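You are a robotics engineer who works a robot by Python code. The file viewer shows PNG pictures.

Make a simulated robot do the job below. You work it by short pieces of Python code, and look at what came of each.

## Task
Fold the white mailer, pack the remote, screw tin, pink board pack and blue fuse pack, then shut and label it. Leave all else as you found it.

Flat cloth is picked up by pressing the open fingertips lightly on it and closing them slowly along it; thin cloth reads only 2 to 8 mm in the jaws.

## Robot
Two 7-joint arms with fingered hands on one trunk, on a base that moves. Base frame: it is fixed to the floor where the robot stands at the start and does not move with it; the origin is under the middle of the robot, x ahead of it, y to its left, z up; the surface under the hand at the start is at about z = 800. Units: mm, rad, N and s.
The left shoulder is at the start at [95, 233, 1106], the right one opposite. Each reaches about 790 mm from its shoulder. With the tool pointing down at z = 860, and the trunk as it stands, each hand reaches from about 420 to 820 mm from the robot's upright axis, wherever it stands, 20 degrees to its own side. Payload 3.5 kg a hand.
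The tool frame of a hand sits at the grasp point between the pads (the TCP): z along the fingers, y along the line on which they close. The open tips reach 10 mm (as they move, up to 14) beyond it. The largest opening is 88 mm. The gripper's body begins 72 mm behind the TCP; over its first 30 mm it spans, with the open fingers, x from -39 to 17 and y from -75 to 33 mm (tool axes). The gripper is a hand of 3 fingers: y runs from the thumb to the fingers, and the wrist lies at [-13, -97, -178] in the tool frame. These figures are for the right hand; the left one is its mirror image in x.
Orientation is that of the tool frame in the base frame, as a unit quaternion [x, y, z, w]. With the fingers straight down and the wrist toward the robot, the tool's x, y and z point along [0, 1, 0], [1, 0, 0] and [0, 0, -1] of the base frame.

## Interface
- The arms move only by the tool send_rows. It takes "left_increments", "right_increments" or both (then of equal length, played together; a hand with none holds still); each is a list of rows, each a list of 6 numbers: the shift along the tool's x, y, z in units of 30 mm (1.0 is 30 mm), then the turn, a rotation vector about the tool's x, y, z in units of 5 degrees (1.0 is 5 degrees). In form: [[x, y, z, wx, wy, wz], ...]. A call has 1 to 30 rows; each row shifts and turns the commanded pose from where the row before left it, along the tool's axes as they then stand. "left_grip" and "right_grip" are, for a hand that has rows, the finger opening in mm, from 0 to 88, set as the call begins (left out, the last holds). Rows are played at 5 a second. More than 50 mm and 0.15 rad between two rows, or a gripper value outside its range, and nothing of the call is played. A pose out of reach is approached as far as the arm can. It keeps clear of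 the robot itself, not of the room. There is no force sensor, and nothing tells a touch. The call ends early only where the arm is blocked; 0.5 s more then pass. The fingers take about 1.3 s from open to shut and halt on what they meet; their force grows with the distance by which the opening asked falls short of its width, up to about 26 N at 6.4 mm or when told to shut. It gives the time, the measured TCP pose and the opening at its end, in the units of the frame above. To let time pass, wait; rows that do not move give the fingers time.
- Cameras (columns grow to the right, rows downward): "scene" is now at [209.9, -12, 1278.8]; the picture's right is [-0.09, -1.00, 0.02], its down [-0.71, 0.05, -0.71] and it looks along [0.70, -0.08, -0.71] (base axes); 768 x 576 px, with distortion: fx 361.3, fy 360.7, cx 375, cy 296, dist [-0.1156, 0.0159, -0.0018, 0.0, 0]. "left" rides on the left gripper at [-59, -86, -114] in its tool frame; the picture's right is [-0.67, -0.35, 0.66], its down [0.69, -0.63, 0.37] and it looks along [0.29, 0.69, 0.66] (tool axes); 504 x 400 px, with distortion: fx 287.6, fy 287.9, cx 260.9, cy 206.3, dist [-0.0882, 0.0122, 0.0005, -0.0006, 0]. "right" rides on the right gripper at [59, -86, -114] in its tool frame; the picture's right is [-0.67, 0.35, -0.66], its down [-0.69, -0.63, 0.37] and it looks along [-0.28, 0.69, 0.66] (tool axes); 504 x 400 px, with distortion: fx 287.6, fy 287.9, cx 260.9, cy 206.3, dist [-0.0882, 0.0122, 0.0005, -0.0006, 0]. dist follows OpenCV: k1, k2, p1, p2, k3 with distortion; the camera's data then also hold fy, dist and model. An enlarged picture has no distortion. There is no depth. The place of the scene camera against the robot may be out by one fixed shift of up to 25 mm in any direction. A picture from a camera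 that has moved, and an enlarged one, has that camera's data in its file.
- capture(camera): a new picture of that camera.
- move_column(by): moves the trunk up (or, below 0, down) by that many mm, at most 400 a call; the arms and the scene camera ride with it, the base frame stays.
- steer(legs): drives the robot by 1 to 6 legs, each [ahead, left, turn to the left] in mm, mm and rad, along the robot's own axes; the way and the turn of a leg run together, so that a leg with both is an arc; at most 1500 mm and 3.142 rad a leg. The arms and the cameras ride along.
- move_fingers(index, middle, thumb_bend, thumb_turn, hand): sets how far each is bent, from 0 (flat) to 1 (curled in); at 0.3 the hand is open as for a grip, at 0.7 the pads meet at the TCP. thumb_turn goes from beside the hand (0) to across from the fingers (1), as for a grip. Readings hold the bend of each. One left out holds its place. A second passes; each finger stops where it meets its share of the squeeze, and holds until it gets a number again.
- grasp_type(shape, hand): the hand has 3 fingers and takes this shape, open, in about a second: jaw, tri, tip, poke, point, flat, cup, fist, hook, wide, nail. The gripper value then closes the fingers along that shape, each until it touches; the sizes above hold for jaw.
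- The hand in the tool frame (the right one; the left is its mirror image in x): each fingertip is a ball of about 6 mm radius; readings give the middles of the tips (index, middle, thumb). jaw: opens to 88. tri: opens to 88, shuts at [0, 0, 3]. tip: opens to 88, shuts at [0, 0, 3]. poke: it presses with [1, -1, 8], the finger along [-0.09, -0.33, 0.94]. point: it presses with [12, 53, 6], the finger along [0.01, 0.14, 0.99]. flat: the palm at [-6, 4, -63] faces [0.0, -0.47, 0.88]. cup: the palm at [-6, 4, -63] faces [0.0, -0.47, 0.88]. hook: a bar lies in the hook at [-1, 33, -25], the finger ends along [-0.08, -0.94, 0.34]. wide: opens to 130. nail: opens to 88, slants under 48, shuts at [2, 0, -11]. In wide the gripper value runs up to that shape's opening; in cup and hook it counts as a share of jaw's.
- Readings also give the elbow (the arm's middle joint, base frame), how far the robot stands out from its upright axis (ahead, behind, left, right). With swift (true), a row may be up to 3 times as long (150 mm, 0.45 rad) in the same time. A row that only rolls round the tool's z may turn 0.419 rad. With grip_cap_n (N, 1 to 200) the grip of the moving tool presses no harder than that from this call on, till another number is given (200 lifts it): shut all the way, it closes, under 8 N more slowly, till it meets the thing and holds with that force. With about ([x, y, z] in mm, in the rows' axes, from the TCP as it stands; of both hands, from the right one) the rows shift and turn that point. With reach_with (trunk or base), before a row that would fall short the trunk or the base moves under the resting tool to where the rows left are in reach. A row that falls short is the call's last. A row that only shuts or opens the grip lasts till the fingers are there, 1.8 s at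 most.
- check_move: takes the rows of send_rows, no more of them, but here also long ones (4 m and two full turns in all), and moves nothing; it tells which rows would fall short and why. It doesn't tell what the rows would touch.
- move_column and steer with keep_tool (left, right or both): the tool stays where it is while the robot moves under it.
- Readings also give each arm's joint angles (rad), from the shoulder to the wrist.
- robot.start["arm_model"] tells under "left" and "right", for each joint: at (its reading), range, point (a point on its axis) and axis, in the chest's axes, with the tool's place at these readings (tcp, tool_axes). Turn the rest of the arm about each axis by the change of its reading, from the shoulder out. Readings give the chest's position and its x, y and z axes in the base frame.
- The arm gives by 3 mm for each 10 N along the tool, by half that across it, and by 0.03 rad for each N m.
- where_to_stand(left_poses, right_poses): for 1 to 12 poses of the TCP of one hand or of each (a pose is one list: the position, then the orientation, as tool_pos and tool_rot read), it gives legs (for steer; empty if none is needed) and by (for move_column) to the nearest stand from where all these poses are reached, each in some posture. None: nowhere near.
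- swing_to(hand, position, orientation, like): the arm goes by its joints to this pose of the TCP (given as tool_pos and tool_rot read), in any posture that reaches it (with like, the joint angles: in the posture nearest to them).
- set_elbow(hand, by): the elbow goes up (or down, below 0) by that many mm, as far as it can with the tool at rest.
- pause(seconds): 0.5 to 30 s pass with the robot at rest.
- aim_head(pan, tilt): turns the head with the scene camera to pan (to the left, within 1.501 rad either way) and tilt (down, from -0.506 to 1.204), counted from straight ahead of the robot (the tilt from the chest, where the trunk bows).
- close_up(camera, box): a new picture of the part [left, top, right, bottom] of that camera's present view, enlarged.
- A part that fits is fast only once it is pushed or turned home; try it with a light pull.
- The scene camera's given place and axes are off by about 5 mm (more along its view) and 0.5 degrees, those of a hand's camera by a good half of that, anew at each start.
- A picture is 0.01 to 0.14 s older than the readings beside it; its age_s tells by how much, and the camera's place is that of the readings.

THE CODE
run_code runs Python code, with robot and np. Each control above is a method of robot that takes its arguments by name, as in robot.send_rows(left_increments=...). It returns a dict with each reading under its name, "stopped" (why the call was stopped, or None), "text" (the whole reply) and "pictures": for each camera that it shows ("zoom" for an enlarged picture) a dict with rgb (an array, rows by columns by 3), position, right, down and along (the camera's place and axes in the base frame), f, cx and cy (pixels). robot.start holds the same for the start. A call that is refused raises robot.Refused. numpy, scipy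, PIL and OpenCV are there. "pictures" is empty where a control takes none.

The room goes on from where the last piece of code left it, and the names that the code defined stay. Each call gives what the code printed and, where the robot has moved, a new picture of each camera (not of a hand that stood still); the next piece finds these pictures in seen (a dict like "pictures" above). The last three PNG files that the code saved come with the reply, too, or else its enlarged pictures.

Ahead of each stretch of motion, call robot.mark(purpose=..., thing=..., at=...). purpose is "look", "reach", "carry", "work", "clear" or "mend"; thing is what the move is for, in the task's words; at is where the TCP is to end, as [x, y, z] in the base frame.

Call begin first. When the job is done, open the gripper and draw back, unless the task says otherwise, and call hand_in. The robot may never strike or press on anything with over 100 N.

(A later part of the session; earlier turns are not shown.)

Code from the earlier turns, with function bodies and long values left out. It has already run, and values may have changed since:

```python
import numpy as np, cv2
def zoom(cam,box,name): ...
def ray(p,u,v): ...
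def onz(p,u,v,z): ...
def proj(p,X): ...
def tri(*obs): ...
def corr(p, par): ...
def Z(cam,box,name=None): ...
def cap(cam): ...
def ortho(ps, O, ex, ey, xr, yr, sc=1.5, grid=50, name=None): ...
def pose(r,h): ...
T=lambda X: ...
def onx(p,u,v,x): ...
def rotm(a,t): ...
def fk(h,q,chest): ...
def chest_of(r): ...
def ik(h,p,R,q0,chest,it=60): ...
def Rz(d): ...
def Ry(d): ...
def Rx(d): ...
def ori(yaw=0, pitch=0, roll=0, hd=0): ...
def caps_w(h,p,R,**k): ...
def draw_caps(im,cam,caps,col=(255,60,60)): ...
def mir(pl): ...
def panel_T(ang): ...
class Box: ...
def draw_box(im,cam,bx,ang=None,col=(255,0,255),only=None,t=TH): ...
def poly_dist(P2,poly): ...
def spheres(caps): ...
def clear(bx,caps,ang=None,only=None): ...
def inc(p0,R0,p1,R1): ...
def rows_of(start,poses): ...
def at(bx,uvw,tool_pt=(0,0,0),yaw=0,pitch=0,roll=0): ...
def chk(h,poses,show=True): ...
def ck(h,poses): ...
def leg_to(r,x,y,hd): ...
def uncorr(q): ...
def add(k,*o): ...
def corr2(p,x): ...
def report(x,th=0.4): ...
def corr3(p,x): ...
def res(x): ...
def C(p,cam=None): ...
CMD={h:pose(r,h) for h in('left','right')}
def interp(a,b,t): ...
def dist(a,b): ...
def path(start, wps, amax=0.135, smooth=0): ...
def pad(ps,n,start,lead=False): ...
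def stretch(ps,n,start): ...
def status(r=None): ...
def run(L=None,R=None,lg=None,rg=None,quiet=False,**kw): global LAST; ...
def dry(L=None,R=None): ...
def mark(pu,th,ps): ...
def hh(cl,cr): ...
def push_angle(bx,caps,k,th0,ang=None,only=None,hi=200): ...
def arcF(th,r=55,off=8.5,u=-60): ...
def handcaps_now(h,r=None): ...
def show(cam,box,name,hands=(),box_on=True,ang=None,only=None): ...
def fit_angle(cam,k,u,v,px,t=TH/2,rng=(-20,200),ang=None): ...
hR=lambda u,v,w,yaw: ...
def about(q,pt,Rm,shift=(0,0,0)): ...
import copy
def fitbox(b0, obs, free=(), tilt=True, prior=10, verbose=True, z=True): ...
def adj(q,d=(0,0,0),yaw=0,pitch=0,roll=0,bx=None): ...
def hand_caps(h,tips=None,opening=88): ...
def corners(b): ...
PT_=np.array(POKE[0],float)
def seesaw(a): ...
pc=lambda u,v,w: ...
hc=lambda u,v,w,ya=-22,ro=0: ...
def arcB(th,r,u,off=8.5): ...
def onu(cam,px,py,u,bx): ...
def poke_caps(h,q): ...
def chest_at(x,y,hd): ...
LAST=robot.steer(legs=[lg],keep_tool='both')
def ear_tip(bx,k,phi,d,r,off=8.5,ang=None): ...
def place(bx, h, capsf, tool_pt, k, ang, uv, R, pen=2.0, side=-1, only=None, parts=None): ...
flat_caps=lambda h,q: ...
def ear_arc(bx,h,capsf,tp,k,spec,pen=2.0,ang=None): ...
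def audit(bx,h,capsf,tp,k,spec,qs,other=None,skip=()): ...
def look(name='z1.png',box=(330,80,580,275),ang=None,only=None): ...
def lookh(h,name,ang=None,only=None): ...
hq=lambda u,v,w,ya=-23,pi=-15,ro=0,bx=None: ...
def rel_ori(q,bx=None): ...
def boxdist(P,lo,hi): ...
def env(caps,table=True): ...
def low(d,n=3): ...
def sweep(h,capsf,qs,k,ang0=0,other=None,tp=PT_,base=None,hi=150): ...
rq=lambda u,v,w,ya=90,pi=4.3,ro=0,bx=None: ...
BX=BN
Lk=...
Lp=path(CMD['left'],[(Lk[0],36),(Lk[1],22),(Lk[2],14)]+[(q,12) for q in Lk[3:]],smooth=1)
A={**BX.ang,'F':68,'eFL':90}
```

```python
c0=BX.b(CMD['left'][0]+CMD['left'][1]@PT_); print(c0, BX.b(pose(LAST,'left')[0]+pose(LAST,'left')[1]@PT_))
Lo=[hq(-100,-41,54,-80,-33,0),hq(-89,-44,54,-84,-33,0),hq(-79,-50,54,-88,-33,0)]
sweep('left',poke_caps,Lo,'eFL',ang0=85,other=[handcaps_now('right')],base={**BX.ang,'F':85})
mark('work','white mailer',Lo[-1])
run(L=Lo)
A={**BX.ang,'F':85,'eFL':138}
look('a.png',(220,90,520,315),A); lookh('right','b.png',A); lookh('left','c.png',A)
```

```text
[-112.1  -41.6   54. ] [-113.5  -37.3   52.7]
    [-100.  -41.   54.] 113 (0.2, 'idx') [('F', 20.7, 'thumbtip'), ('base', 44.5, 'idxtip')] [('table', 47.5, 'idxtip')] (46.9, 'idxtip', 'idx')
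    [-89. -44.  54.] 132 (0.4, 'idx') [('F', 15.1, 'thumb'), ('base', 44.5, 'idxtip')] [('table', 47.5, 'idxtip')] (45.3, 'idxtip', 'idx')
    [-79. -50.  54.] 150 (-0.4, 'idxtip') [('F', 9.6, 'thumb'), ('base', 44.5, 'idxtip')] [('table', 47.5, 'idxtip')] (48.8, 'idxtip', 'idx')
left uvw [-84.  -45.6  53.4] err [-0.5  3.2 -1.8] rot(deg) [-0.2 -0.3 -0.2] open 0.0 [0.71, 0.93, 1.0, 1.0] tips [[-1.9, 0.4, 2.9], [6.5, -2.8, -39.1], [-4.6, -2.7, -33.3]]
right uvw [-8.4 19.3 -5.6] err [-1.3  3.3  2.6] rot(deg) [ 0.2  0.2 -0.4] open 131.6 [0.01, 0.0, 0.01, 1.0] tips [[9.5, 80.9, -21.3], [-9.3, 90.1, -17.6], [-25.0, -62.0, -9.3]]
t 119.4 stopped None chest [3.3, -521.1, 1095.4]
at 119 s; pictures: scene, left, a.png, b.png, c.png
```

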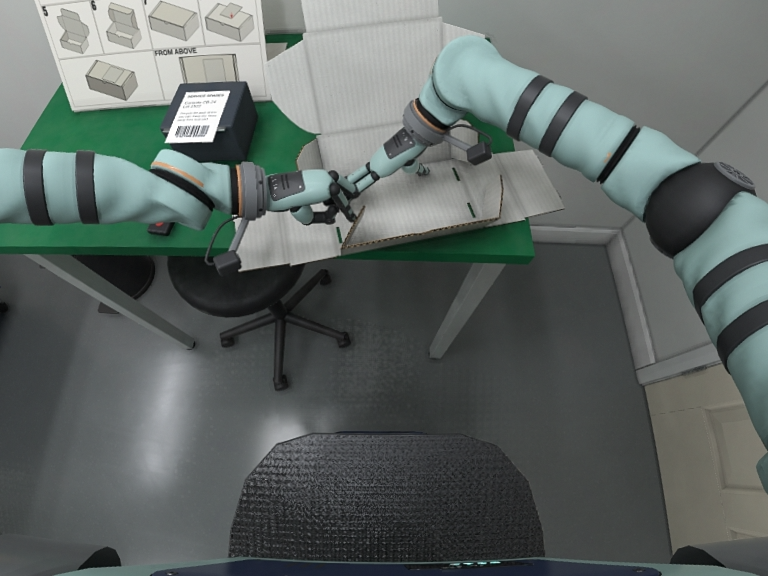

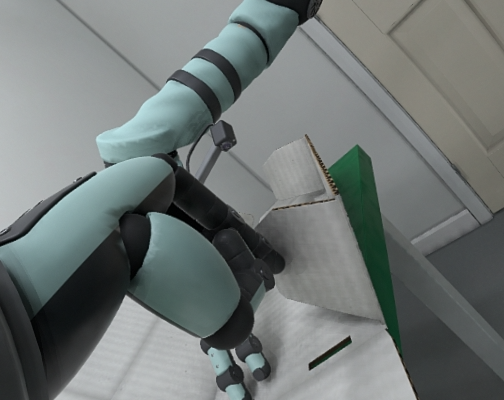

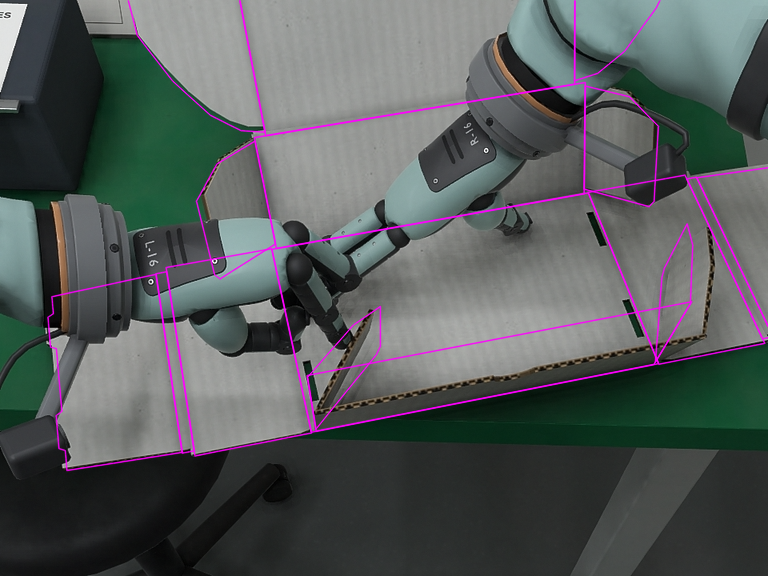

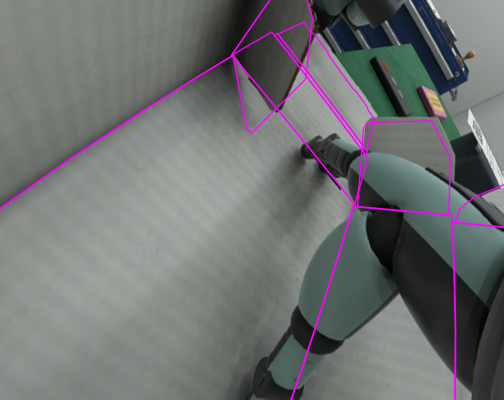

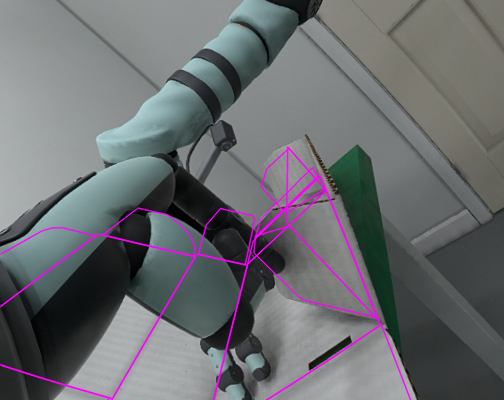

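```python
BX.ang.update(F=70,eFL=64)
WIDE=[[-6,70,-12],[9,73,-10],[0,-71,-11]]   # left, guessed until read
WT=np.array([1.5,71.5,-11])
wq=lambda u,v,w,ya=-80,pi=-25,ro=0,tp=None: at(BX,(u,v,w),WT if tp is None else tp,ya,pi,ro)
Lpre=wq(-276,-54,-20)
Lp=path(CMD['left'],[(hq(-100,-38,54,-82,-33,0),12),(hq(-122,-37,54,-80,-33,0),12),(hq(-150,-42,56,-80,-32,0),15),(hq(-290,-60,45,-80,-28,0),38),(Lpre,30)],smooth=1)
for q in Lp:
    c=poke_caps('left',q); print(BX.b(q[0]+q[1]@PT_),low(clear(BX,c),2),low(env(c),2))
c=caps_w('left',*Lpre,tips=WIDE); print(low(clear(BX,c),2),low(env(c),2)); print(ck('left',Lp))
```

```text
[-88.9 -44.3  54. ] [('eFL', -6.5, 'thumb'), ('F', 32.0, 'thumb')] [('table', 47.5, 'idxtip'), ('remote', 120.5, 'wrist')]
[-99.2 -39.8  54. ] [('eFL', -2.5, 'thumb'), ('F', 38.0, 'thumb')] [('table', 47.5, 'idxtip'), ('remote', 117.9, 'wrist')]
[-110.1  -37.7   54. ] [('eFL', 2.2, 'thumb'), ('F', 40.6, 'idxtip')] [('table', 47.5, 'idxtip'), ('remote', 115.1, 'wrist')]
[-122.   -37.7   54.2] [('eFL', -2.1, 'idxtip'), ('F', 43.4, 'idxtip')] [('table', 47.7, 'idxtip'), ('remote', 112.3, 'wrist')]
[-135.3  -39.4   55. ] [('eFL', -3.7, 'idx'), ('oL', 45.5, 'idxtip')] [('table', 48.5, 'idxtip'), ('remote', 109.8, 'wrist')]
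[-154.4  -42.4   55. ] [('eFL', 14.6, 'idx'), ('oL', 45.5, 'idxtip')] [('table', 48.5, 'idxtip'), ('remote', 106.3, 'wrist')]
[-184.   -46.4   53.3] [('eFL', 43.6, 'idx'), ('tL', 43.8, 'idxtip')] [('table', 47.3, 'idxtip'), ('remote', 103.1, 'wrist')]
[-219.4  -50.9   50.5] [('iL', 41.0, 'idxtip'), ('tL', 52.8, 'idxtip')] [('table', 48.2, 'idxtip'), ('remote', 102.5, 'wrist')]
[-254.9  -55.5   47.6] [('iL', 38.3, 'idxtip'), ('tL', 77.3, 'idxtip')] [('table', 52.4, 'idxtip'), ('remote', 97.0, 'thenar')]
[-283.9  -59.3   38.6] [('iL', 41.4, 'idxtip'), ('tL', 99.6, 'idxtip')] [('table', 53.6, 'idxtip'), ('remote', 85.2, 'midtip')]
[-300.3  -61.7   17.9] [('iL', 44.0, 'idxtip'), ('tL', 110.7, 'idxtip')] [('table', 49.1, 'idxtip'), ('remote', 72.2, 'midtip')]
[-310.4  -63.3   -8.7] [('iL', 49.1, 'midpip'), ('tL', 116.6, 'midpip')] [('table', 43.3, 'midpip'), ('remote', 63.5, 'mid')]
[-320.5  -64.9  -35.3] [('iL', 54.6, 'midpip'), ('tL', 124.0, 'idx')] [('table', 41.1, 'midpip'), ('remote', 57.3, 'palm')]
[-330.6  -66.6  -62. ] [('iL', 69.5, 'midpip'), ('tL', 136.1, 'idx')] [('table', 44.9, 'mid'), ('remote', 56.2, 'palm')]
[('iL', 23.1, 'midtip'), ('tL', 87.3, 'midtip')] [('table', 24.8, 'midtip'), ('remote', 56.2, 'palm')]
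every row is in reach
at 119 s; pictures: scene
```

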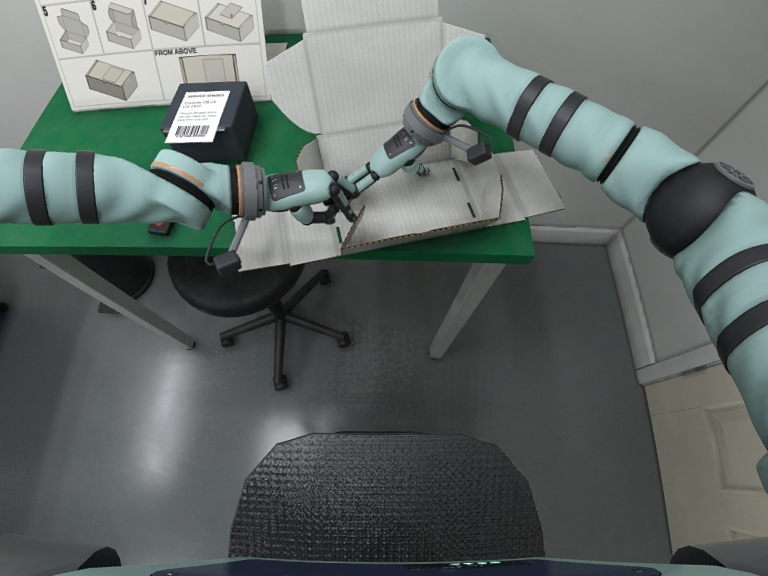

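```python
cs=cap('scene')
for z in (70,100): print('star',onz(cs,279,316,z) if onz.__code__.co_argcount==4 else onz(cs,(279,316),z))
for z in (450,500,550,600,650): 
    f_=(lambda a,b: onz(cs,a,b,z)) if onz.__code__.co_argcount==4 else (lambda a,b: onz(cs,(a,b),z))
    print(z,f_(168,270),f_(303,270),f_(240,316))
```

```text
star [ 588.8 -177.6   70. ]
star [ 577.7 -186.1  100. ]
450 [575.9  23.9 450. ] [ 571.3 -334.1  450. ] [ 448.6 -189.7  450. ]
500 [549.5  -9.5 500. ] [ 545.2 -345.2  500. ] [ 430.1 -209.8  500. ]
550 [523.1 -42.9 550. ] [ 519.1 -356.3  550. ] [ 411.6 -229.9  550. ]
600 [496.6 -76.4 600. ] [ 492.9 -367.4  600. ] [ 393.1 -250.   600. ]
650 [ 470.2 -109.8  650. ] [ 466.8 -378.5  650. ] [ 374.6 -270.1  650. ]
at 119 s; pictures: none, as the robot has not moved
```

```python
mark('reach','white mailer',Lpre)
run(L=Lp,quiet=True)
LAST=robot.grasp_type(shape='wide',hand='left'); status()
look('a.png',(180,60,560,345)); lookh('right','b.png'); lookh('left','c.png')
```

```text
left uvw [-337.6  -65.5  -62. ] err [-2.6  0.4 -1.8] rot(deg) [-0.  -0.1  0. ] open 123.2 [0.14, 0.17, 0.0, 1.0] tips [[-3.6, 69.1, -11.2], [10.3, 68.1, -9.5], [0.6, -66.1, -7.6]]
right uvw [-9.  18.2 -4. ] err [-2.   2.2  4.2] rot(deg) [ 0.2  0.7 -0.2] open 131.0 [0.01, 0.0, 0.0, 1.0] tips [[9.5, 80.9, -21.3], [-9.5, 89.2, -15.8], [-24.9, -61.8, -10.2]]
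t 124.4 stopped None chest [2.6, -521.0, 1094.3]
at 124 s; pictures: scene, left, a.png, b.png, c.png
```

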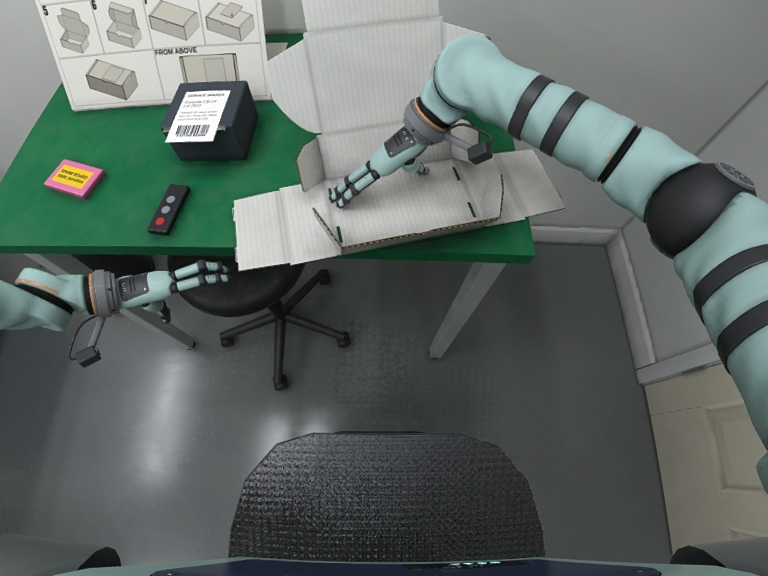

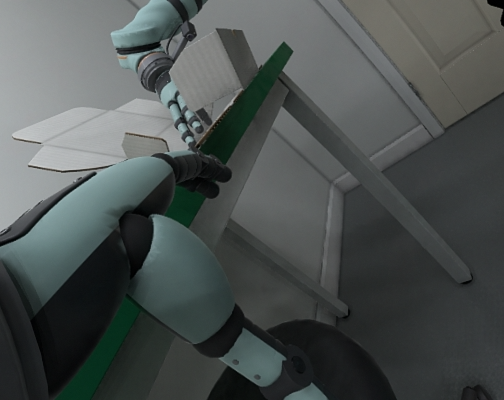

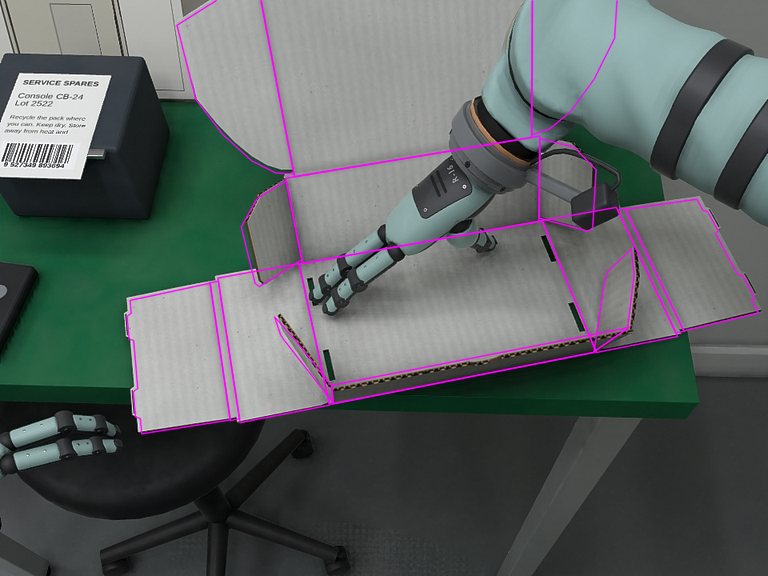

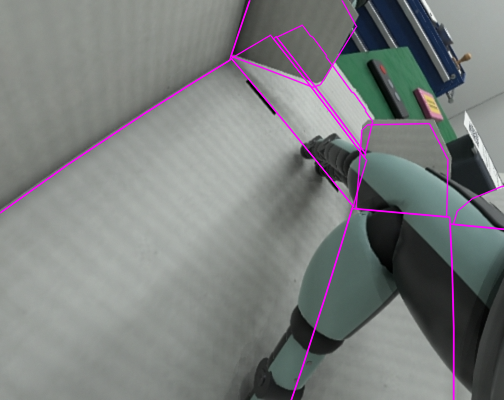

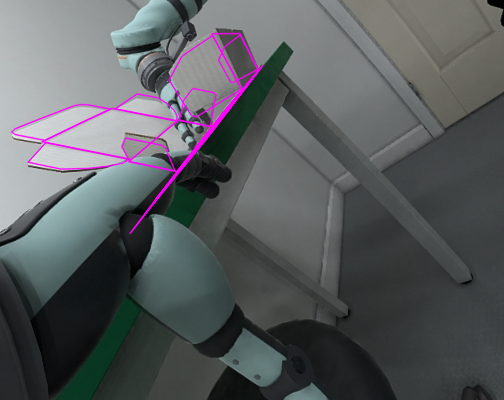

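```python
BX.ang.update(F=68,eFL=63,B=58,eBL=52)
WIDE=np.array(LAST['left_fingertips']); WT=WIDE[:2].mean(0)
wide_caps=lambda h,q: caps_w(h,*q,tips=WIDE if h=='left' else WIDE*[-1,1,1])
def wingpt(al,th,s,off=8,sg=-1):
    d=lambda a: np.array([np.cos(np.radians(a)),np.sin(np.radians(a))])
    p=np.array([108,1.5])+69*d(al)+7*d(al+th/2)+s*d(al+th)+off*d(al+th-90)
    return sg*p[0],p[1]
def wang(al,th,side='L',**k): return {**BX.ang,'o'+side:al,'t'+side:th/2,'i'+side:th/2,**k}
sched=[(5,0,56,-52),(16,8,55,-48),(30,18,53,-42),(50,30,51,-32),(70,40,50,-20),(85,50,50,-12),(91,62,52,-10)]
Wq=[]
for al,th,s_,v_ in sched:
    u_,w_=wingpt(al,th,s_,off=8 if al>25 else 10); q=wq(u_,v_,w_,-80-10*min(al/80,1),-25); Wq.append(q); c=wide_caps('left',q)
    print((al,th),round(u_),round(w_),low(clear(BX,c,wang(al,th)),2),low(env(c),2),hh(c,handcaps_now('right')))
Lin=wq(-242,-54,-19)
c=wide_caps('left',Lin); print(low(clear(BX,c),2),low(env(c),2))
Lp=path(CMD['left'],[(Lin,14)]+[(q,17) for q in Wq[:5]],smooth=1); print(len(Lp),ck('left',Lp+Wq[5:]))
print(min(low(env(wide_caps('left',q)),1)[0][1] for q in Lp))
```

```text
(5, 0) -240 3 [('iL', -7.0, 'idx'), ('tL', 48.9, 'idxtip')] [('table', 14.9, 'midtip'), ('remote', 60.0, 'palm')] (146.2, 'midtip', 'midtip')
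(16, 8) -235 36 [('iL', -4.0, 'idx'), ('tL', 48.5, 'idxtip')] [('table', 32.1, 'midtip'), ('remote', 68.7, 'thenar')] (141.9, 'midtip', 'idxtip')
(30, 18) -215 74 [('iL', -1.3, 'idxtip'), ('tL', 47.1, 'idxtip')] [('table', 53.4, 'thumbtip'), ('remote', 63.4, 'thumb')] (132.1, 'midtip', 'idxtip')
(50, 30) -172 110 [('iL', -0.7, 'idxtip'), ('tL', 44.3, 'midtip')] [('table', 53.1, 'thumbtip'), ('remote', 73.5, 'thumbtip')] (111.9, 'midtip', 'idx')
(70, 40) -122 123 [('iL', -0.1, 'midtip'), ('tL', 42.9, 'midtip')] [('table', 57.2, 'thumbtip'), ('remote', 107.3, 'thumbtip')] (83.8, 'midtip', 'idx')
(85, 50) -82 118 [('iL', -0.6, 'midtip'), ('tL', 42.9, 'midtip')] [('table', 51.9, 'thumbtip'), ('label', 111.0, 'wrist')] (55.8, 'midtip', 'palm')
(91, 62) -60 107 [('iL', -0.8, 'midtip'), ('eFL', 40.8, 'thumbtip')] [('table', 41.2, 'thumbtip'), ('label', 102.0, 'wrist')] (34.1, 'midtip', 'palm')
[('iL', -0.6, 'mid'), ('tL', 53.0, 'idxtip')] [('table', 17.2, 'midtip'), ('remote', 59.1, 'palm')]
15 every row is in reach
14.6
at 124 s; pictures: scene
```

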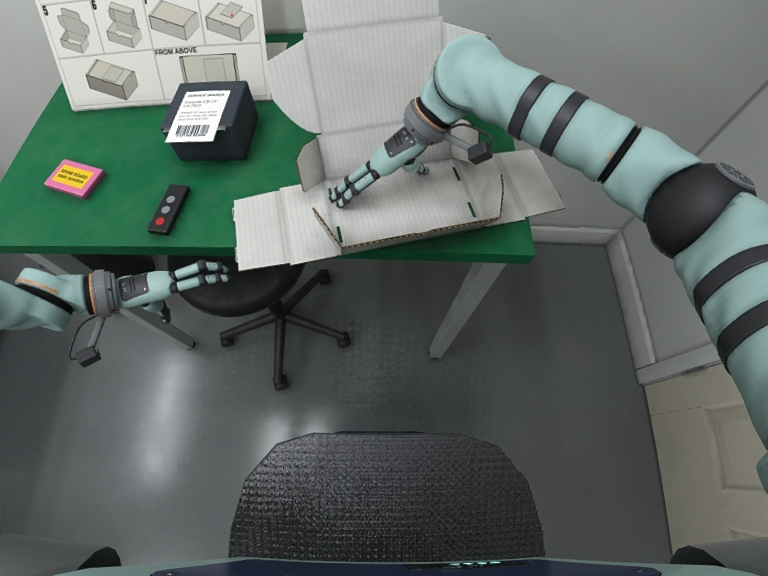

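```python
Lp=path(CMD['left'],[(wq(-240,-54,-19),14)])+path(wq(-240,-54,-19),[(Wq[0],11)]+[(q,17) for q in Wq[1:5]],smooth=1)
mark('work','white mailer',Lp[-1])
run(L=Lp,R=[adj(CMD['right'],(0,0,-1))])
A=wang(70,40,eFL=78,eBL=74)
look('a.png',(200,60,520,300),A); lookh('right','b.png',A); lookh('left','c.png',A)
```

```text
left uvw [-181.5  -23.5   83.6] err [-1.7  1.1 -1.1] rot(deg) [-0.2 -0.2 -0.3] open 129.8 [0.13, 0.16, 0.0, 1.0] tips [[-5.1, 69.7, -12.6], [9.2, 70.4, -11.6], [-0.1, -70.4, -13.2]]
right uvw [-8.5 19.4 -5.7] err [-1.4  3.3  3.5] rot(deg) [ 0.2  0.5 -0.2] open 131.2 [0.01, 0.0, 0.04, 1.0] tips [[9.5, 80.9, -21.3], [-8.6, 91.1, -18.0], [-25.6, -60.5, -10.1]]
t 128.4 stopped None chest [3.1, -521.2, 1094.0]
at 128 s; pictures: scene, left, a.png, b.png, c.png
```

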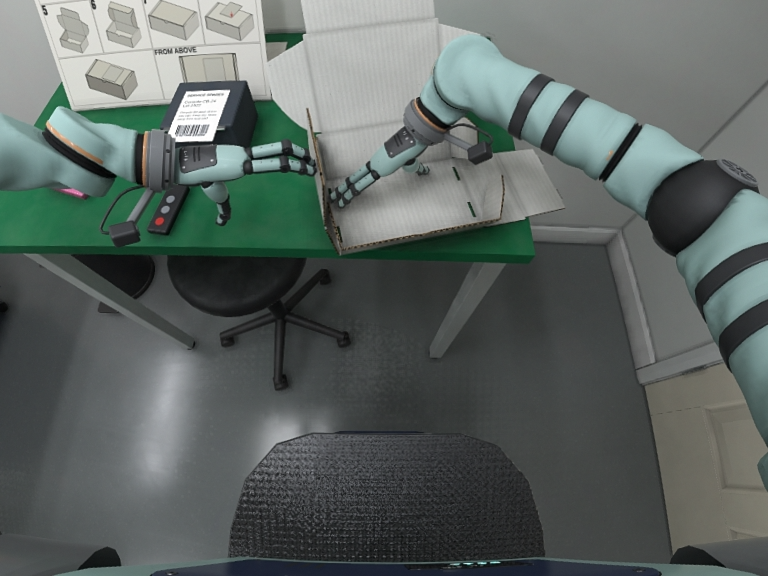

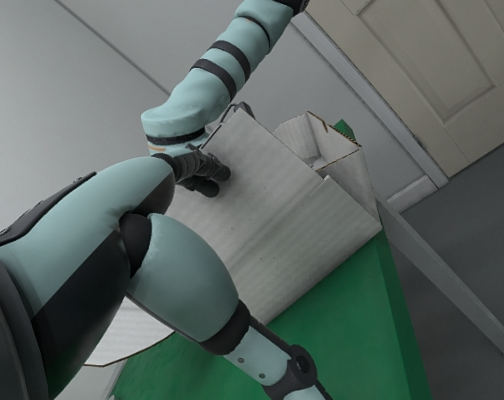

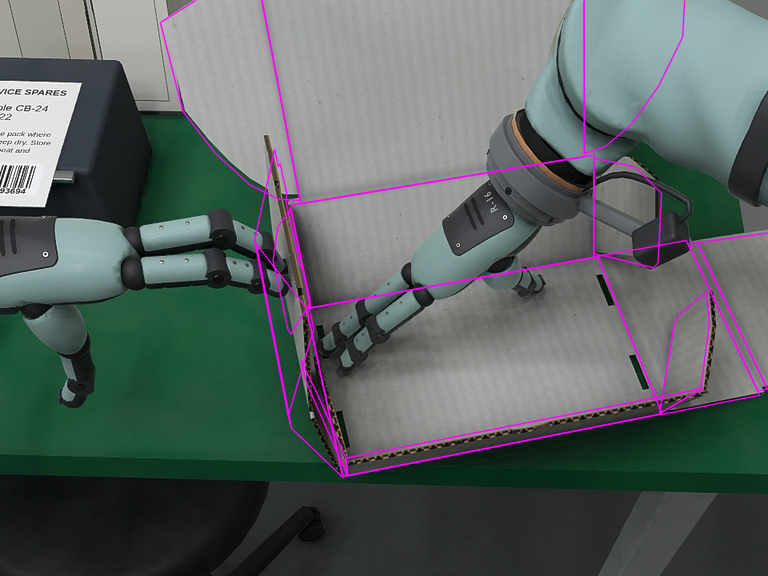

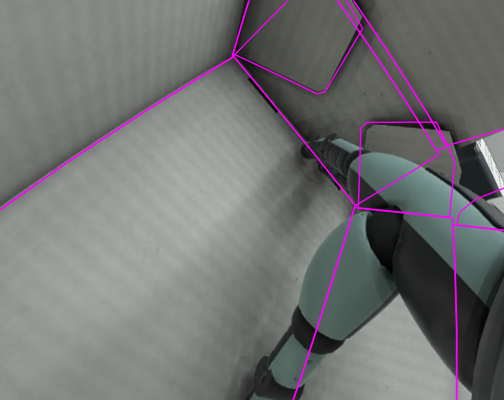

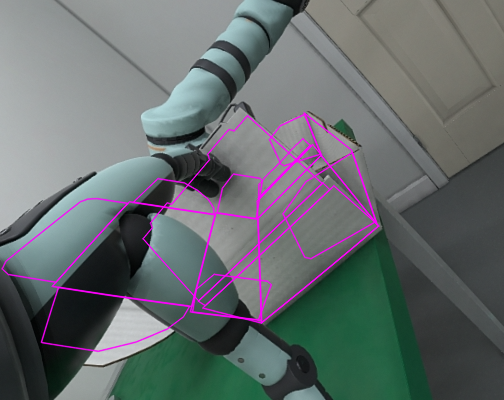

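```python
za=Z('scene',(270,95,430,265),'a.png'); zl=Z('left',(190,80,400,260),'b.png'); zr=Z('right',(230,0,504,220),'c.png'); print(za['rgb'].shape,zl['rgb'].shape,zr['rgb'].shape)
```

```text
(576, 768, 3) (396, 504, 3) (396, 504, 3)
at 128 s; pictures: a.png, b.png, c.png
```

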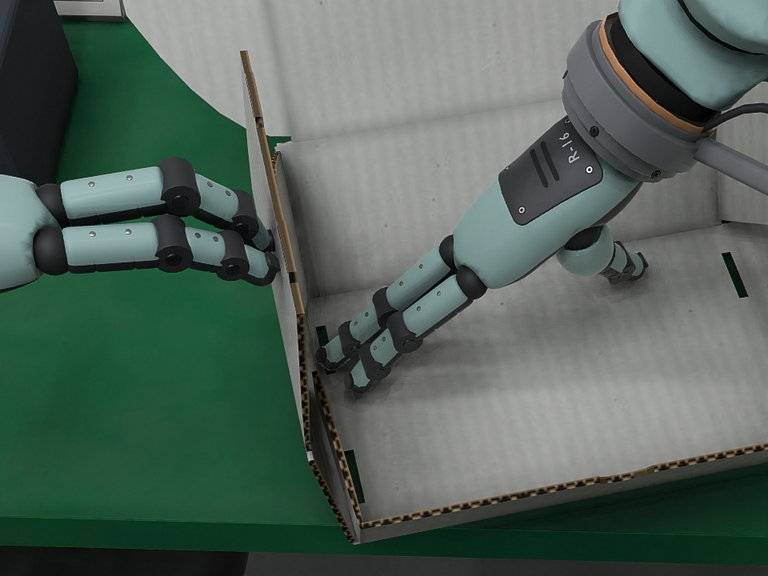

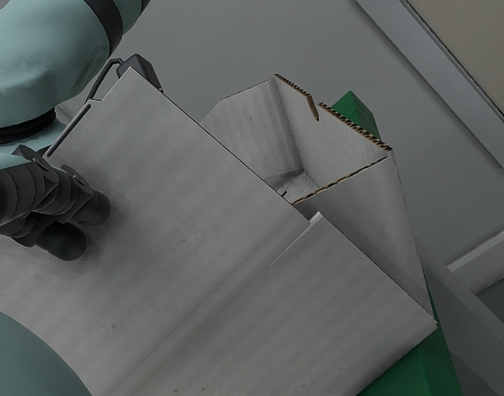

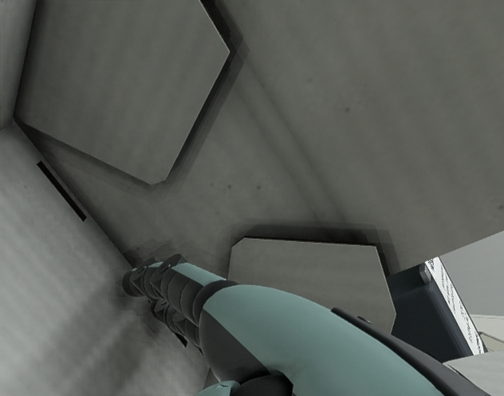

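```python
obs=[(za,'iL',-251.6,63.3,1.5,243,51),(za,'iL',-251.6,-63.3,1.5,300,316),(za,'oL',-178.8,-70.3,1.5,311,459),(za,'F',-105,-138,1.5,362,525),(za,'B',-105,138,3,276,146),(za,'base',102,51,3,728,252),(za,'base',102,22.3,3,743,296),(za,'base',-102,-22.3,3,350,450),(za,'base',-102,51,3,320,326),(za,'eFL',-170.3,-120.5,1.5,315,372),
(zl,'iL',-251.6,-63.3,0,131,66),(zl,'oL',-178.8,-70.3,0,319,211),(zl,'F',-105,-138,1.5,390,150),(zl,'F',105,-138,1.5,276,74),
(zr,'eFL',-170.3,-120.5,3,230,52),(zr,'eFL',-170.3,-77,3,166,180),(zr,'eBL',-170.3,77,3,245,237),(zr,'eBL',-170.3,120.5,3,376,246),(zr,'base',-102,-51,3,39,163),(zr,'base',-102,-22.3,3,85,219)]
b0=copy.deepcopy(BX); b0.ang=wang(78,24,eFL=82,eBL=80)
BN=fitbox(b0,obs,free=('F','B','eFL','eBL','oL','tL','iL'),prior=15,tilt=False,z=False)
p_,R_=pose(LAST,'left'); print([BN.b(p_+R_@t) for t in LAST['left_fingertips']])
```

```text
o [ 500.9 -553.5  801. ] rel [0.5 0.2 0. ] hd 12.6 tilt [0. 0. 0.] {'F': 62.8, 'eBR': 70.5, 'B': 52.0, 'lid': 0.0, 'dR': 22.0, 'eBL': 77.2, 'eFR': 67.9, 'oR': 0.0, 'eFL': 84.9, 'oL': 81.0, 'tL': 7.6, 'iL': 7.1}
res [1.1 0.1 0.6 3.3 2.2 2.3 1.1 1.1 0.6 1.9 2.2 2.9 1.4 0.5 1.  0.3 1.  1.5 1.9 2. ]
[array([-124.2,  -27.4,  124.7]), array([-123.4,  -13.1,  124.1]), array([-251.3,  -24.4,   65.5])]
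at 128 s; pictures: none, as the robot has not moved
```

```python
BX=BN
zt=lambda op: np.interp(op,[0,20,44,60,80,88,100,115,130],[3,4.8,6,5.6,3.5,2.5,-0.5,-5.5,-12])
tipW=lambda op,h='left': np.array([2.3 if h=='left' else -2.3,op/2+5.5,zt(op)])
def op_caps(h,q,op):
    t=tipW(op); T_=np.array([[-4.8,t[1],t[2]-0.5],[9.2,t[1],t[2]+0.5],[0,-t[1],t[2]-1.2]]); return caps_w(h,*q,tips=T_ if h=='left' else T_*[-1,1,1])
def rollq(al,th,s_,v_,op,pi,h='left',off=8,ya=None,ro=0):
    sg=-1 if h=='left' else 1; u_,w_=wingpt(al,th,s_,off,sg); return at(BX,(u_,v_,w_),tipW(op,h),90*sg if ya is None else ya,pi,ro)
seq=[(83,18,116),(85,22,103),(87,27,89),(88,34,80),(89,43,80),(90,52,80),(90,60,80)]
Lp=[rollq(al,th,51,-19+1.3*i,op,-25,off=7) for i,(al,th,op) in enumerate(seq)]
for (al,th,op),q in zip(seq,Lp):
    c=op_caps('left',q,op); print((al,th),BX.b(q[0]),BX.b(q[0]+q[1]@tipW(op)),low(clear(BX,c,wang(al,th)),2),hh(c,handcaps_now('right')))
print(BX.b(CMD['left'][0]),ck('left',Lp))
# right hand's pose on the back-right ear
def earpt(k,d,r,ang,t=1.5):
    Ts=panel_T(ang); return Ts[k][0]@[(105+d)*(1 if k[2]=='R' else -1),(70+r)*(1 if k[1]=='B' else -1),t]+Ts[k][1]
for B_ in (52,60,70,80,88): print(B_,[earpt('eBR',d,r,{**BX.ang,'B':B_}) for d,r in ((40,63.5),(65,50))])
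for ya_ in (70,80,90): print(ya_,ck('right',[rq(98,68,84,ya_,-14)]))
```

```text
(83, 18) [-168.3  -21.3   96.2] [-113.3  -19.   128.4] [('iL', -1.3, 'midtip'), ('tL', 44.5, 'midtip')] (86.2, 'midtip', 'idx')
(85, 22) [-156.1  -20.   102.6] [-105.1  -17.7  128. ] [('iL', -1.3, 'midtip'), ('tL', 44.5, 'midtip')] (81.8, 'midtip', 'palm')
(87, 27) [-142.3  -18.7  107.6] [-96.  -16.4 126.7] [('iL', -1.4, 'midtip'), ('tL', 44.5, 'midtip')] (74.2, 'midtip', 'palm')
(88, 34) [-130.2  -17.4  108.1] [-87.5 -15.1 124.2] [('iL', -1.4, 'midtip'), ('tL', 44.4, 'midtip')] (66.4, 'midtip', 'palm')
(89, 43) [-120.5  -16.1  103.6] [-77.8 -13.8 119.6] [('iL', -1.5, 'midtip'), ('tL', 44.4, 'midtip')] (56.6, 'midtip', 'palm')
(90, 52) [-111.8  -14.8   97.6] [-69.1 -12.5 113.7] [('iL', -1.5, 'midtip'), ('oL', 36.4, 'thumbtip')] (46.6, 'midtip', 'palm')
(90, 60) [-106.5  -13.5   92.1] [-63.8 -11.2 108.1] [('iL', -1.5, 'midtip'), ('oL', 30.8, 'thumbtip')] (39.0, 'midtip', 'palm')
[-180.2  -24.4   84.7] every row is in reach
52 [array([118.4,  79.4,  74.8]), array([126.7,  52.5,  78.6])]
60 [array([118.4,  69.1,  75.3]), array([126.7,  41.9,  75.4])]
70 [array([118.4,  56.3,  74.1]), array([126.7,  29.5,  69.4])]
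80 [array([118.4,  43.9,  70.6]), array([126.7,  18.3,  61.4])]
88 [array([118.4,  34.5,  66.3]), array([126.7,  10.5,  53.6])]
70 every row is in reach
80 every row is in reach
90 right hand would fall short: row 1 (row 1: the arm is stretched; short by 24.0 mm and 0.035 rad; the last pose is in reach with the trunk moved by -100.0 mm; with reach_with the robot looks for a place from which the rows are in r
at 128 s; pictures: scene
```

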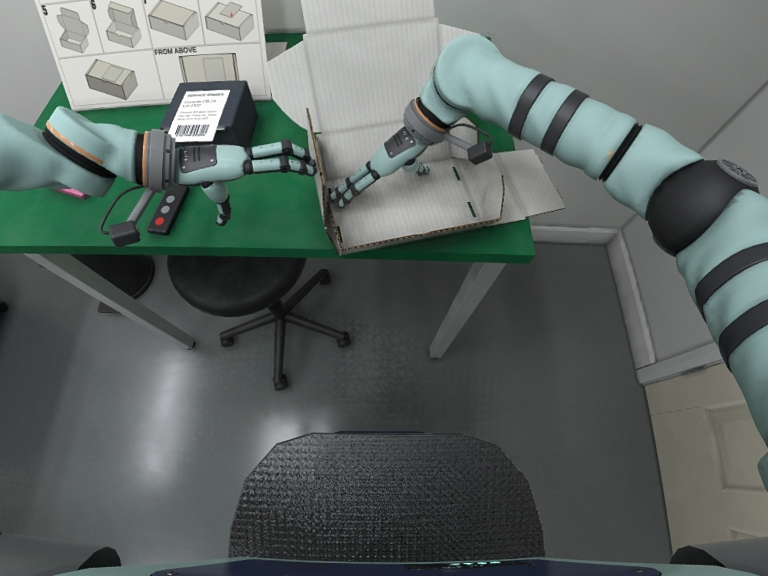

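```python
mark('work','white mailer',Lp[-1])
run(L=Lp,lg=80)
A=wang(90,60,eFL=95,eBL=100)
look('a.png',(240,80,480,260),A,only=['oL','iL','tL','base']); lookh('right','b.png',A); lookh('left','c.png',A,only=['oL','iL','tL','F'])
```

```text
left uvw [-108.4  -11.4   91.6] err [-1.9  2.1 -0.5] rot(deg) [-0.2 -0.4 -0.3] open 80.2 [0.34, 0.34, 0.33, 0.98] tips [[-5.3, 43.7, 3.6], [10.0, 44.7, 3.5], [-0.2, -46.7, 3.2]]
right uvw [-5.6 20.  -8.2] err [1.8 4.2 1. ] rot(deg) [ 0.1 -0.2 -0.6] open 130.3 [0.0, 0.0, 0.14, 1.0] tips [[10.5, 80.8, -21.5], [-9.5, 94.3, -23.1], [-30.7, -57.9, -10.9]]
t 130.3 stopped None chest [2.1, -522.9, 1094.9]
at 130 s; pictures: scene, left, a.png, b.png, c.png
```

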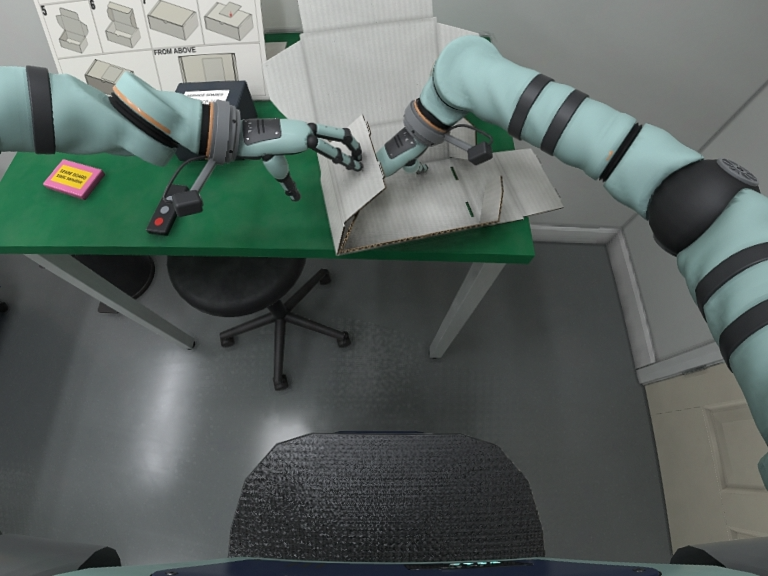

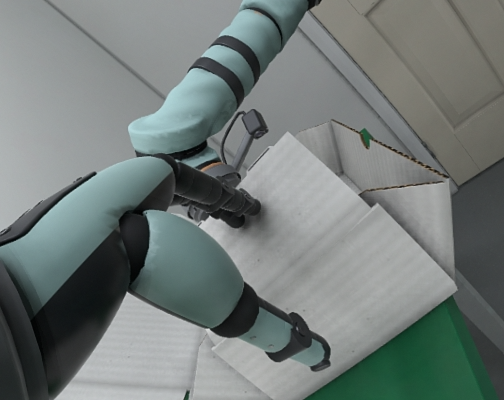

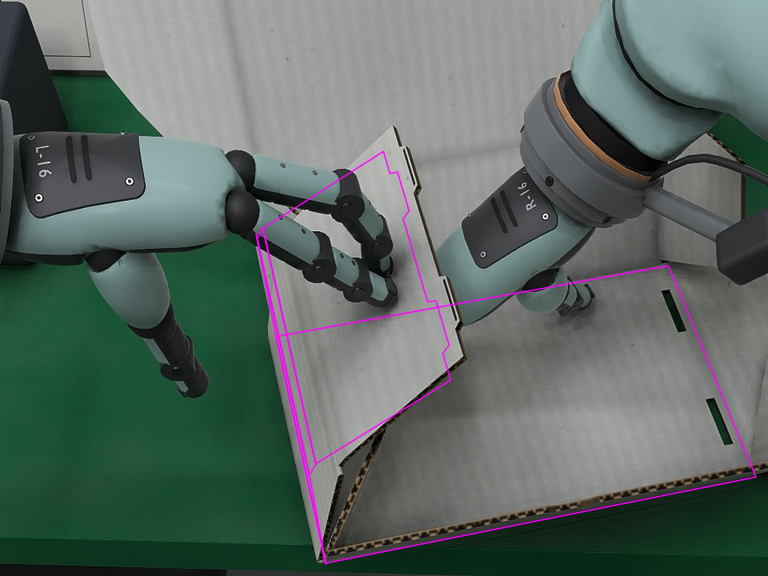

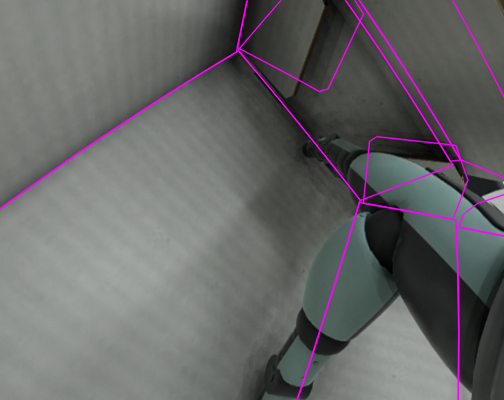

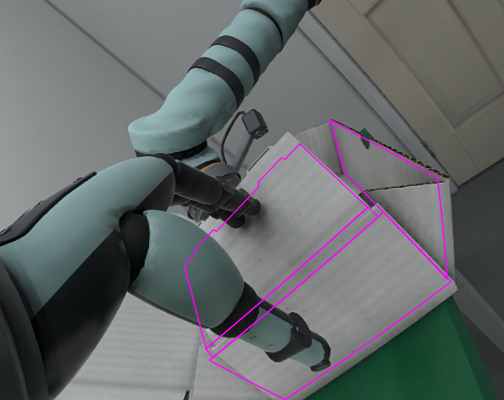

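```python
za=Z('scene',(300,105,500,260),'a.png'); zl=Z('left',(230,100,480,300),'b.png'); zr=Z('right',(230,0,504,220),'c.png')
```

```text
at 130 s; pictures: a.png, b.png, c.png
```

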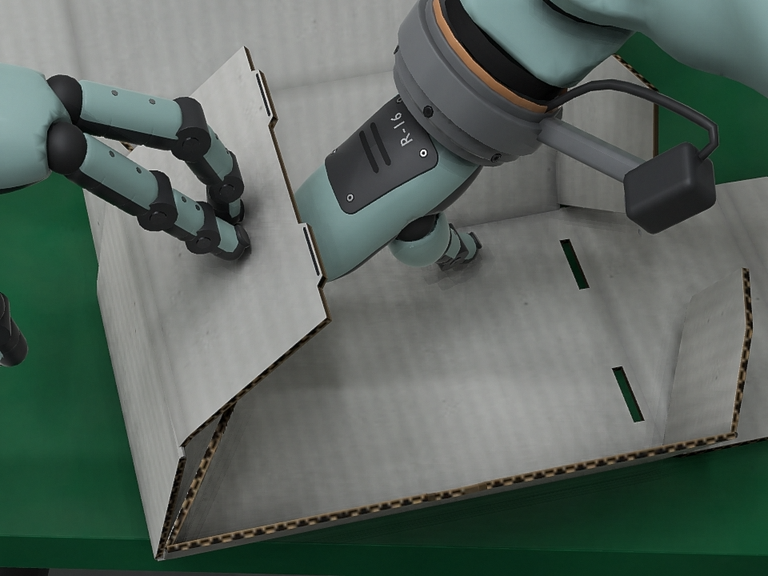

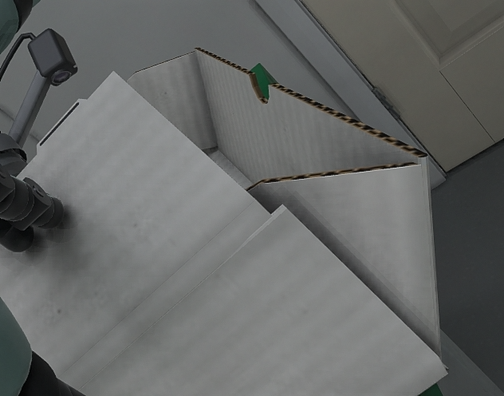

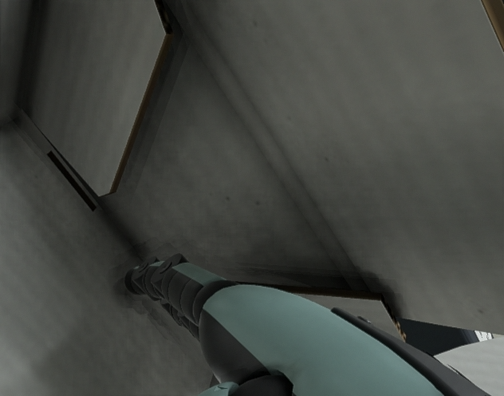

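```python
obs=[(za,'iL',-251.6,63.3,0,245,47),(za,'iL',-251.6,-63.3,0,326,317),(za,'oL',-178.8,-70.3,0,180,458),(za,'oL',-108,-70.3,0,157,558),(za,'F',-105,-138,1.5,167,550),(za,'F',105,-138,1.5,735,433),(za,'base',102,51,3,565,240),(za,'base',102,22.3,3,584,288),(za,'base',102,-22.3,3,617,368),(za,'base',102,-51,3,638,421),(za,'eFR',170.3,-120.5,1.5,745,269),
(zl,'iL',-251.6,-63.3,0,113,71),(zl,'oL',-178.8,-70.3,0,283,205),(zl,'F',-105,-138,1.5,426,156),(zl,'F',105,-138,1.5,195,49),(zl,'eFL',-145,-133.5,1.5,262,182),
(zr,'eFL',-170.3,-120.5,3,166,35),(zr,'eFL',-170.3,-77,3,110,193),(zr,'eBL',-170.3,120.5,3,381,300),(zr,'base',-102,-51,3,49,153),(zr,'base',-102,-22.3,3,95,208)]
cs=Z('scene',(260,0,460,150),'a.png')
b0=copy.deepcopy(BX); b0.ang=wang(100,35,eFL=105,eBL=110)
BN=fitbox(b0,obs,free=('F','B','eFL','eBL','oL','tL','iL','eFR'),prior=15,tilt=False,z=False)
BN2=fitbox(b0,obs,free=('F','B','eFL','eBL','oL','tL','iL','eFR'),prior=15)
for h in ('left','right'):
    p_,R_=pose(LAST,h); print([BN.b(p_+R_@t) for t in LAST[h+'_fingertips']],low(clear(BN,handcaps_now(h)),4))
BX=BN; look('b.png',(260,0,560,260))
```

```text
o [ 500.8 -551.4  801. ] rel [-2.1  0.3  0. ] hd 13.0 tilt [0. 0. 0.] {'F': 61.3, 'eBR': 70.5, 'B': 53.2, 'lid': 0.0, 'dR': 22.0, 'eBL': 113.4, 'eFR': 68.6, 'oR': 0.0, 'eFL': 124.8, 'oL': 102.1, 'tL': 20.2, 'iL': 16.2}
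res [1.2 1.  0.2 2.1 2.3 2.5 1.2 0.7 0.5 0.3 1.2 0.9 2.6 3.8 0.1 1.5 0.9 0.5 0.  0.7 1.3]
o [ 500.2 -551.3  801.7] rel [-2.4 -0.2  0.7] hd 12.8 tilt [-0.1 -0.6 -0. ] {'F': 61.4, 'eBR': 70.5, 'B': 52.8, 'lid': 0.0, 'dR': 22.0, 'eBL': 113.6, 'eFR': 68.4, 'oR': 0.0, 'eFL': 125.1, 'oL': 103.3, 'tL': 20.2, 'iL': 15.1}
res [1.3 1.  0.2 2.5 2.1 2.2 0.7 0.1 0.4 0.4 0.5 0.8 2.3 2.7 1.9 0.8 0.5 0.  0.  0.5 1.2]
[array([-65.5, -16.7, 107.1]), array([-64.5,  -1.4, 107.6]), array([-147.2,  -10.8,   68.7])] [('iL', -0.2, 'midtip'), ('tL', 33.8, 'idxtip'), ('eFL', 40.1, 'idxtip'), ('oL', 40.2, 'idxtip')]
[array([-85.6,   8.9,   6.9]), array([-99.3,  28.8,   7.4]), array([53.3, 50.6,  7.2])] [('base', -2.6, 'idxtip'), ('oL', -0.7, 'midtip'), ('eBL', 4.6, 'mid'), ('B', 12.3, 'thumbtip')]
at 130 s; pictures: a.png, b.png
```

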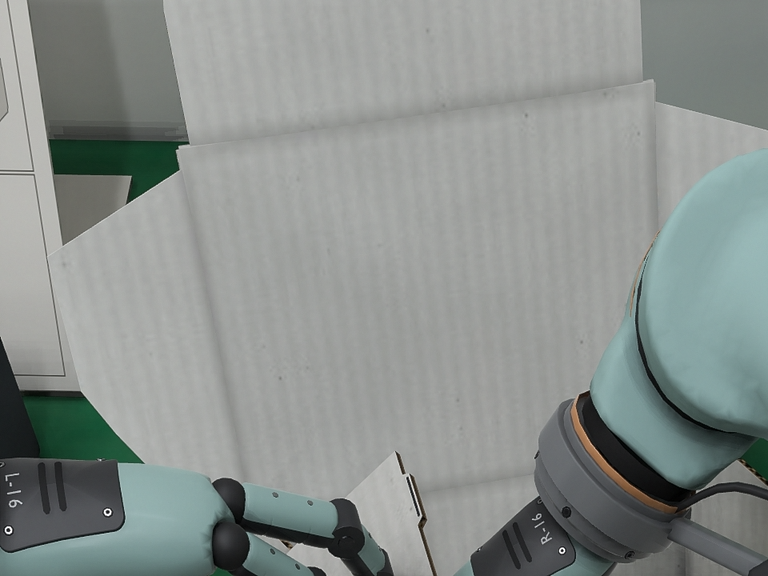

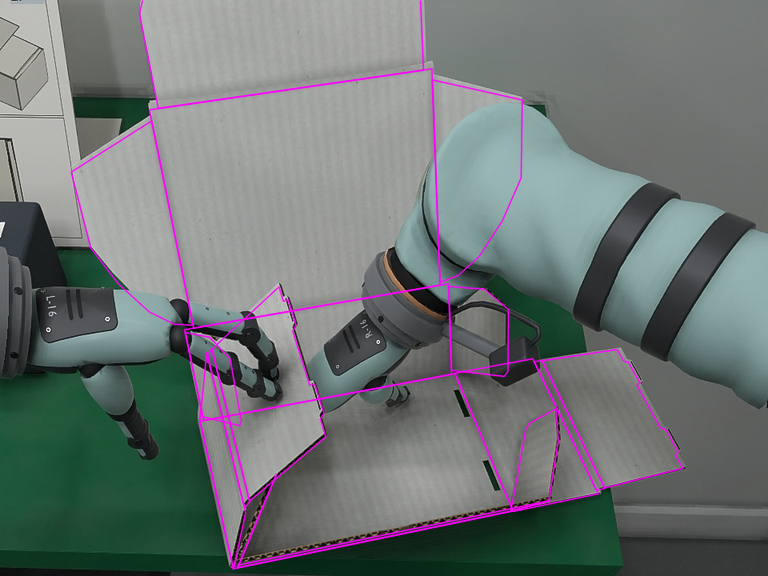

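```python
tq=lambda u,v,w,op,pi,ya=-90,ro=0: at(BX,(u,v,w),tipW(op),ya,pi,ro)
print(BX.b(CMD['left'][0]+CMD['left'][1]@tipW(80)))
Lp=[tq(-54,-11,103,80,-25),tq(-48,-11,97,80,-25),tq(-46,-11,91,80,-25)]
A=wang(100,65); print(low(clear(BX,handcaps_now('right'),A,['iL']),1),low(clear(BX,op_caps('left',Lp[-1],80),A),3),hh(op_caps('left',Lp[-1],80),handcaps_now('right')))
mark('work','white mailer',Lp[-1])
run(L=Lp)
look('a.png',(280,90,520,270),A,only=['oL','iL','tL','base']); lookh('right','b.png',A); lookh('left','c.png',A,only=['oL','iL','tL','F'])
```

```text
[-61.8 -11.1 108.1]
[('iL', 9.9, 'palm')] [('iL', -4.4, 'midtip'), ('oL', 21.7, 'thumbtip'), ('tL', 28.9, 'thumb')] (21.8, 'midtip', 'palm')
left uvw [-89.9 -11.6  78.5] err [-1.1  1.7  3.6] rot(deg) [-0.1 -0.7 -0.1] open 81.1 [0.33, 0.32, 0.33, 0.97] tips [[-5.5, 45.2, 3.5], [9.1, 47.8, 3.0], [0.3, -46.9, 2.0]]
right uvw [-3.2 19.5 -8.6] err [2.1 3.9 0.6] rot(deg) [ 0.2 -0.2 -0.2] open 132.0 [0.0, 0.0, 0.06, 1.0] tips [[10.0, 82.0, -22.1], [-9.5, 94.3, -23.1], [-29.7, -59.7, -11.2]]
t 131.5 stopped None chest [2.1, -522.6, 1094.9]
at 132 s; pictures: scene, left, a.png, b.png, c.png
```

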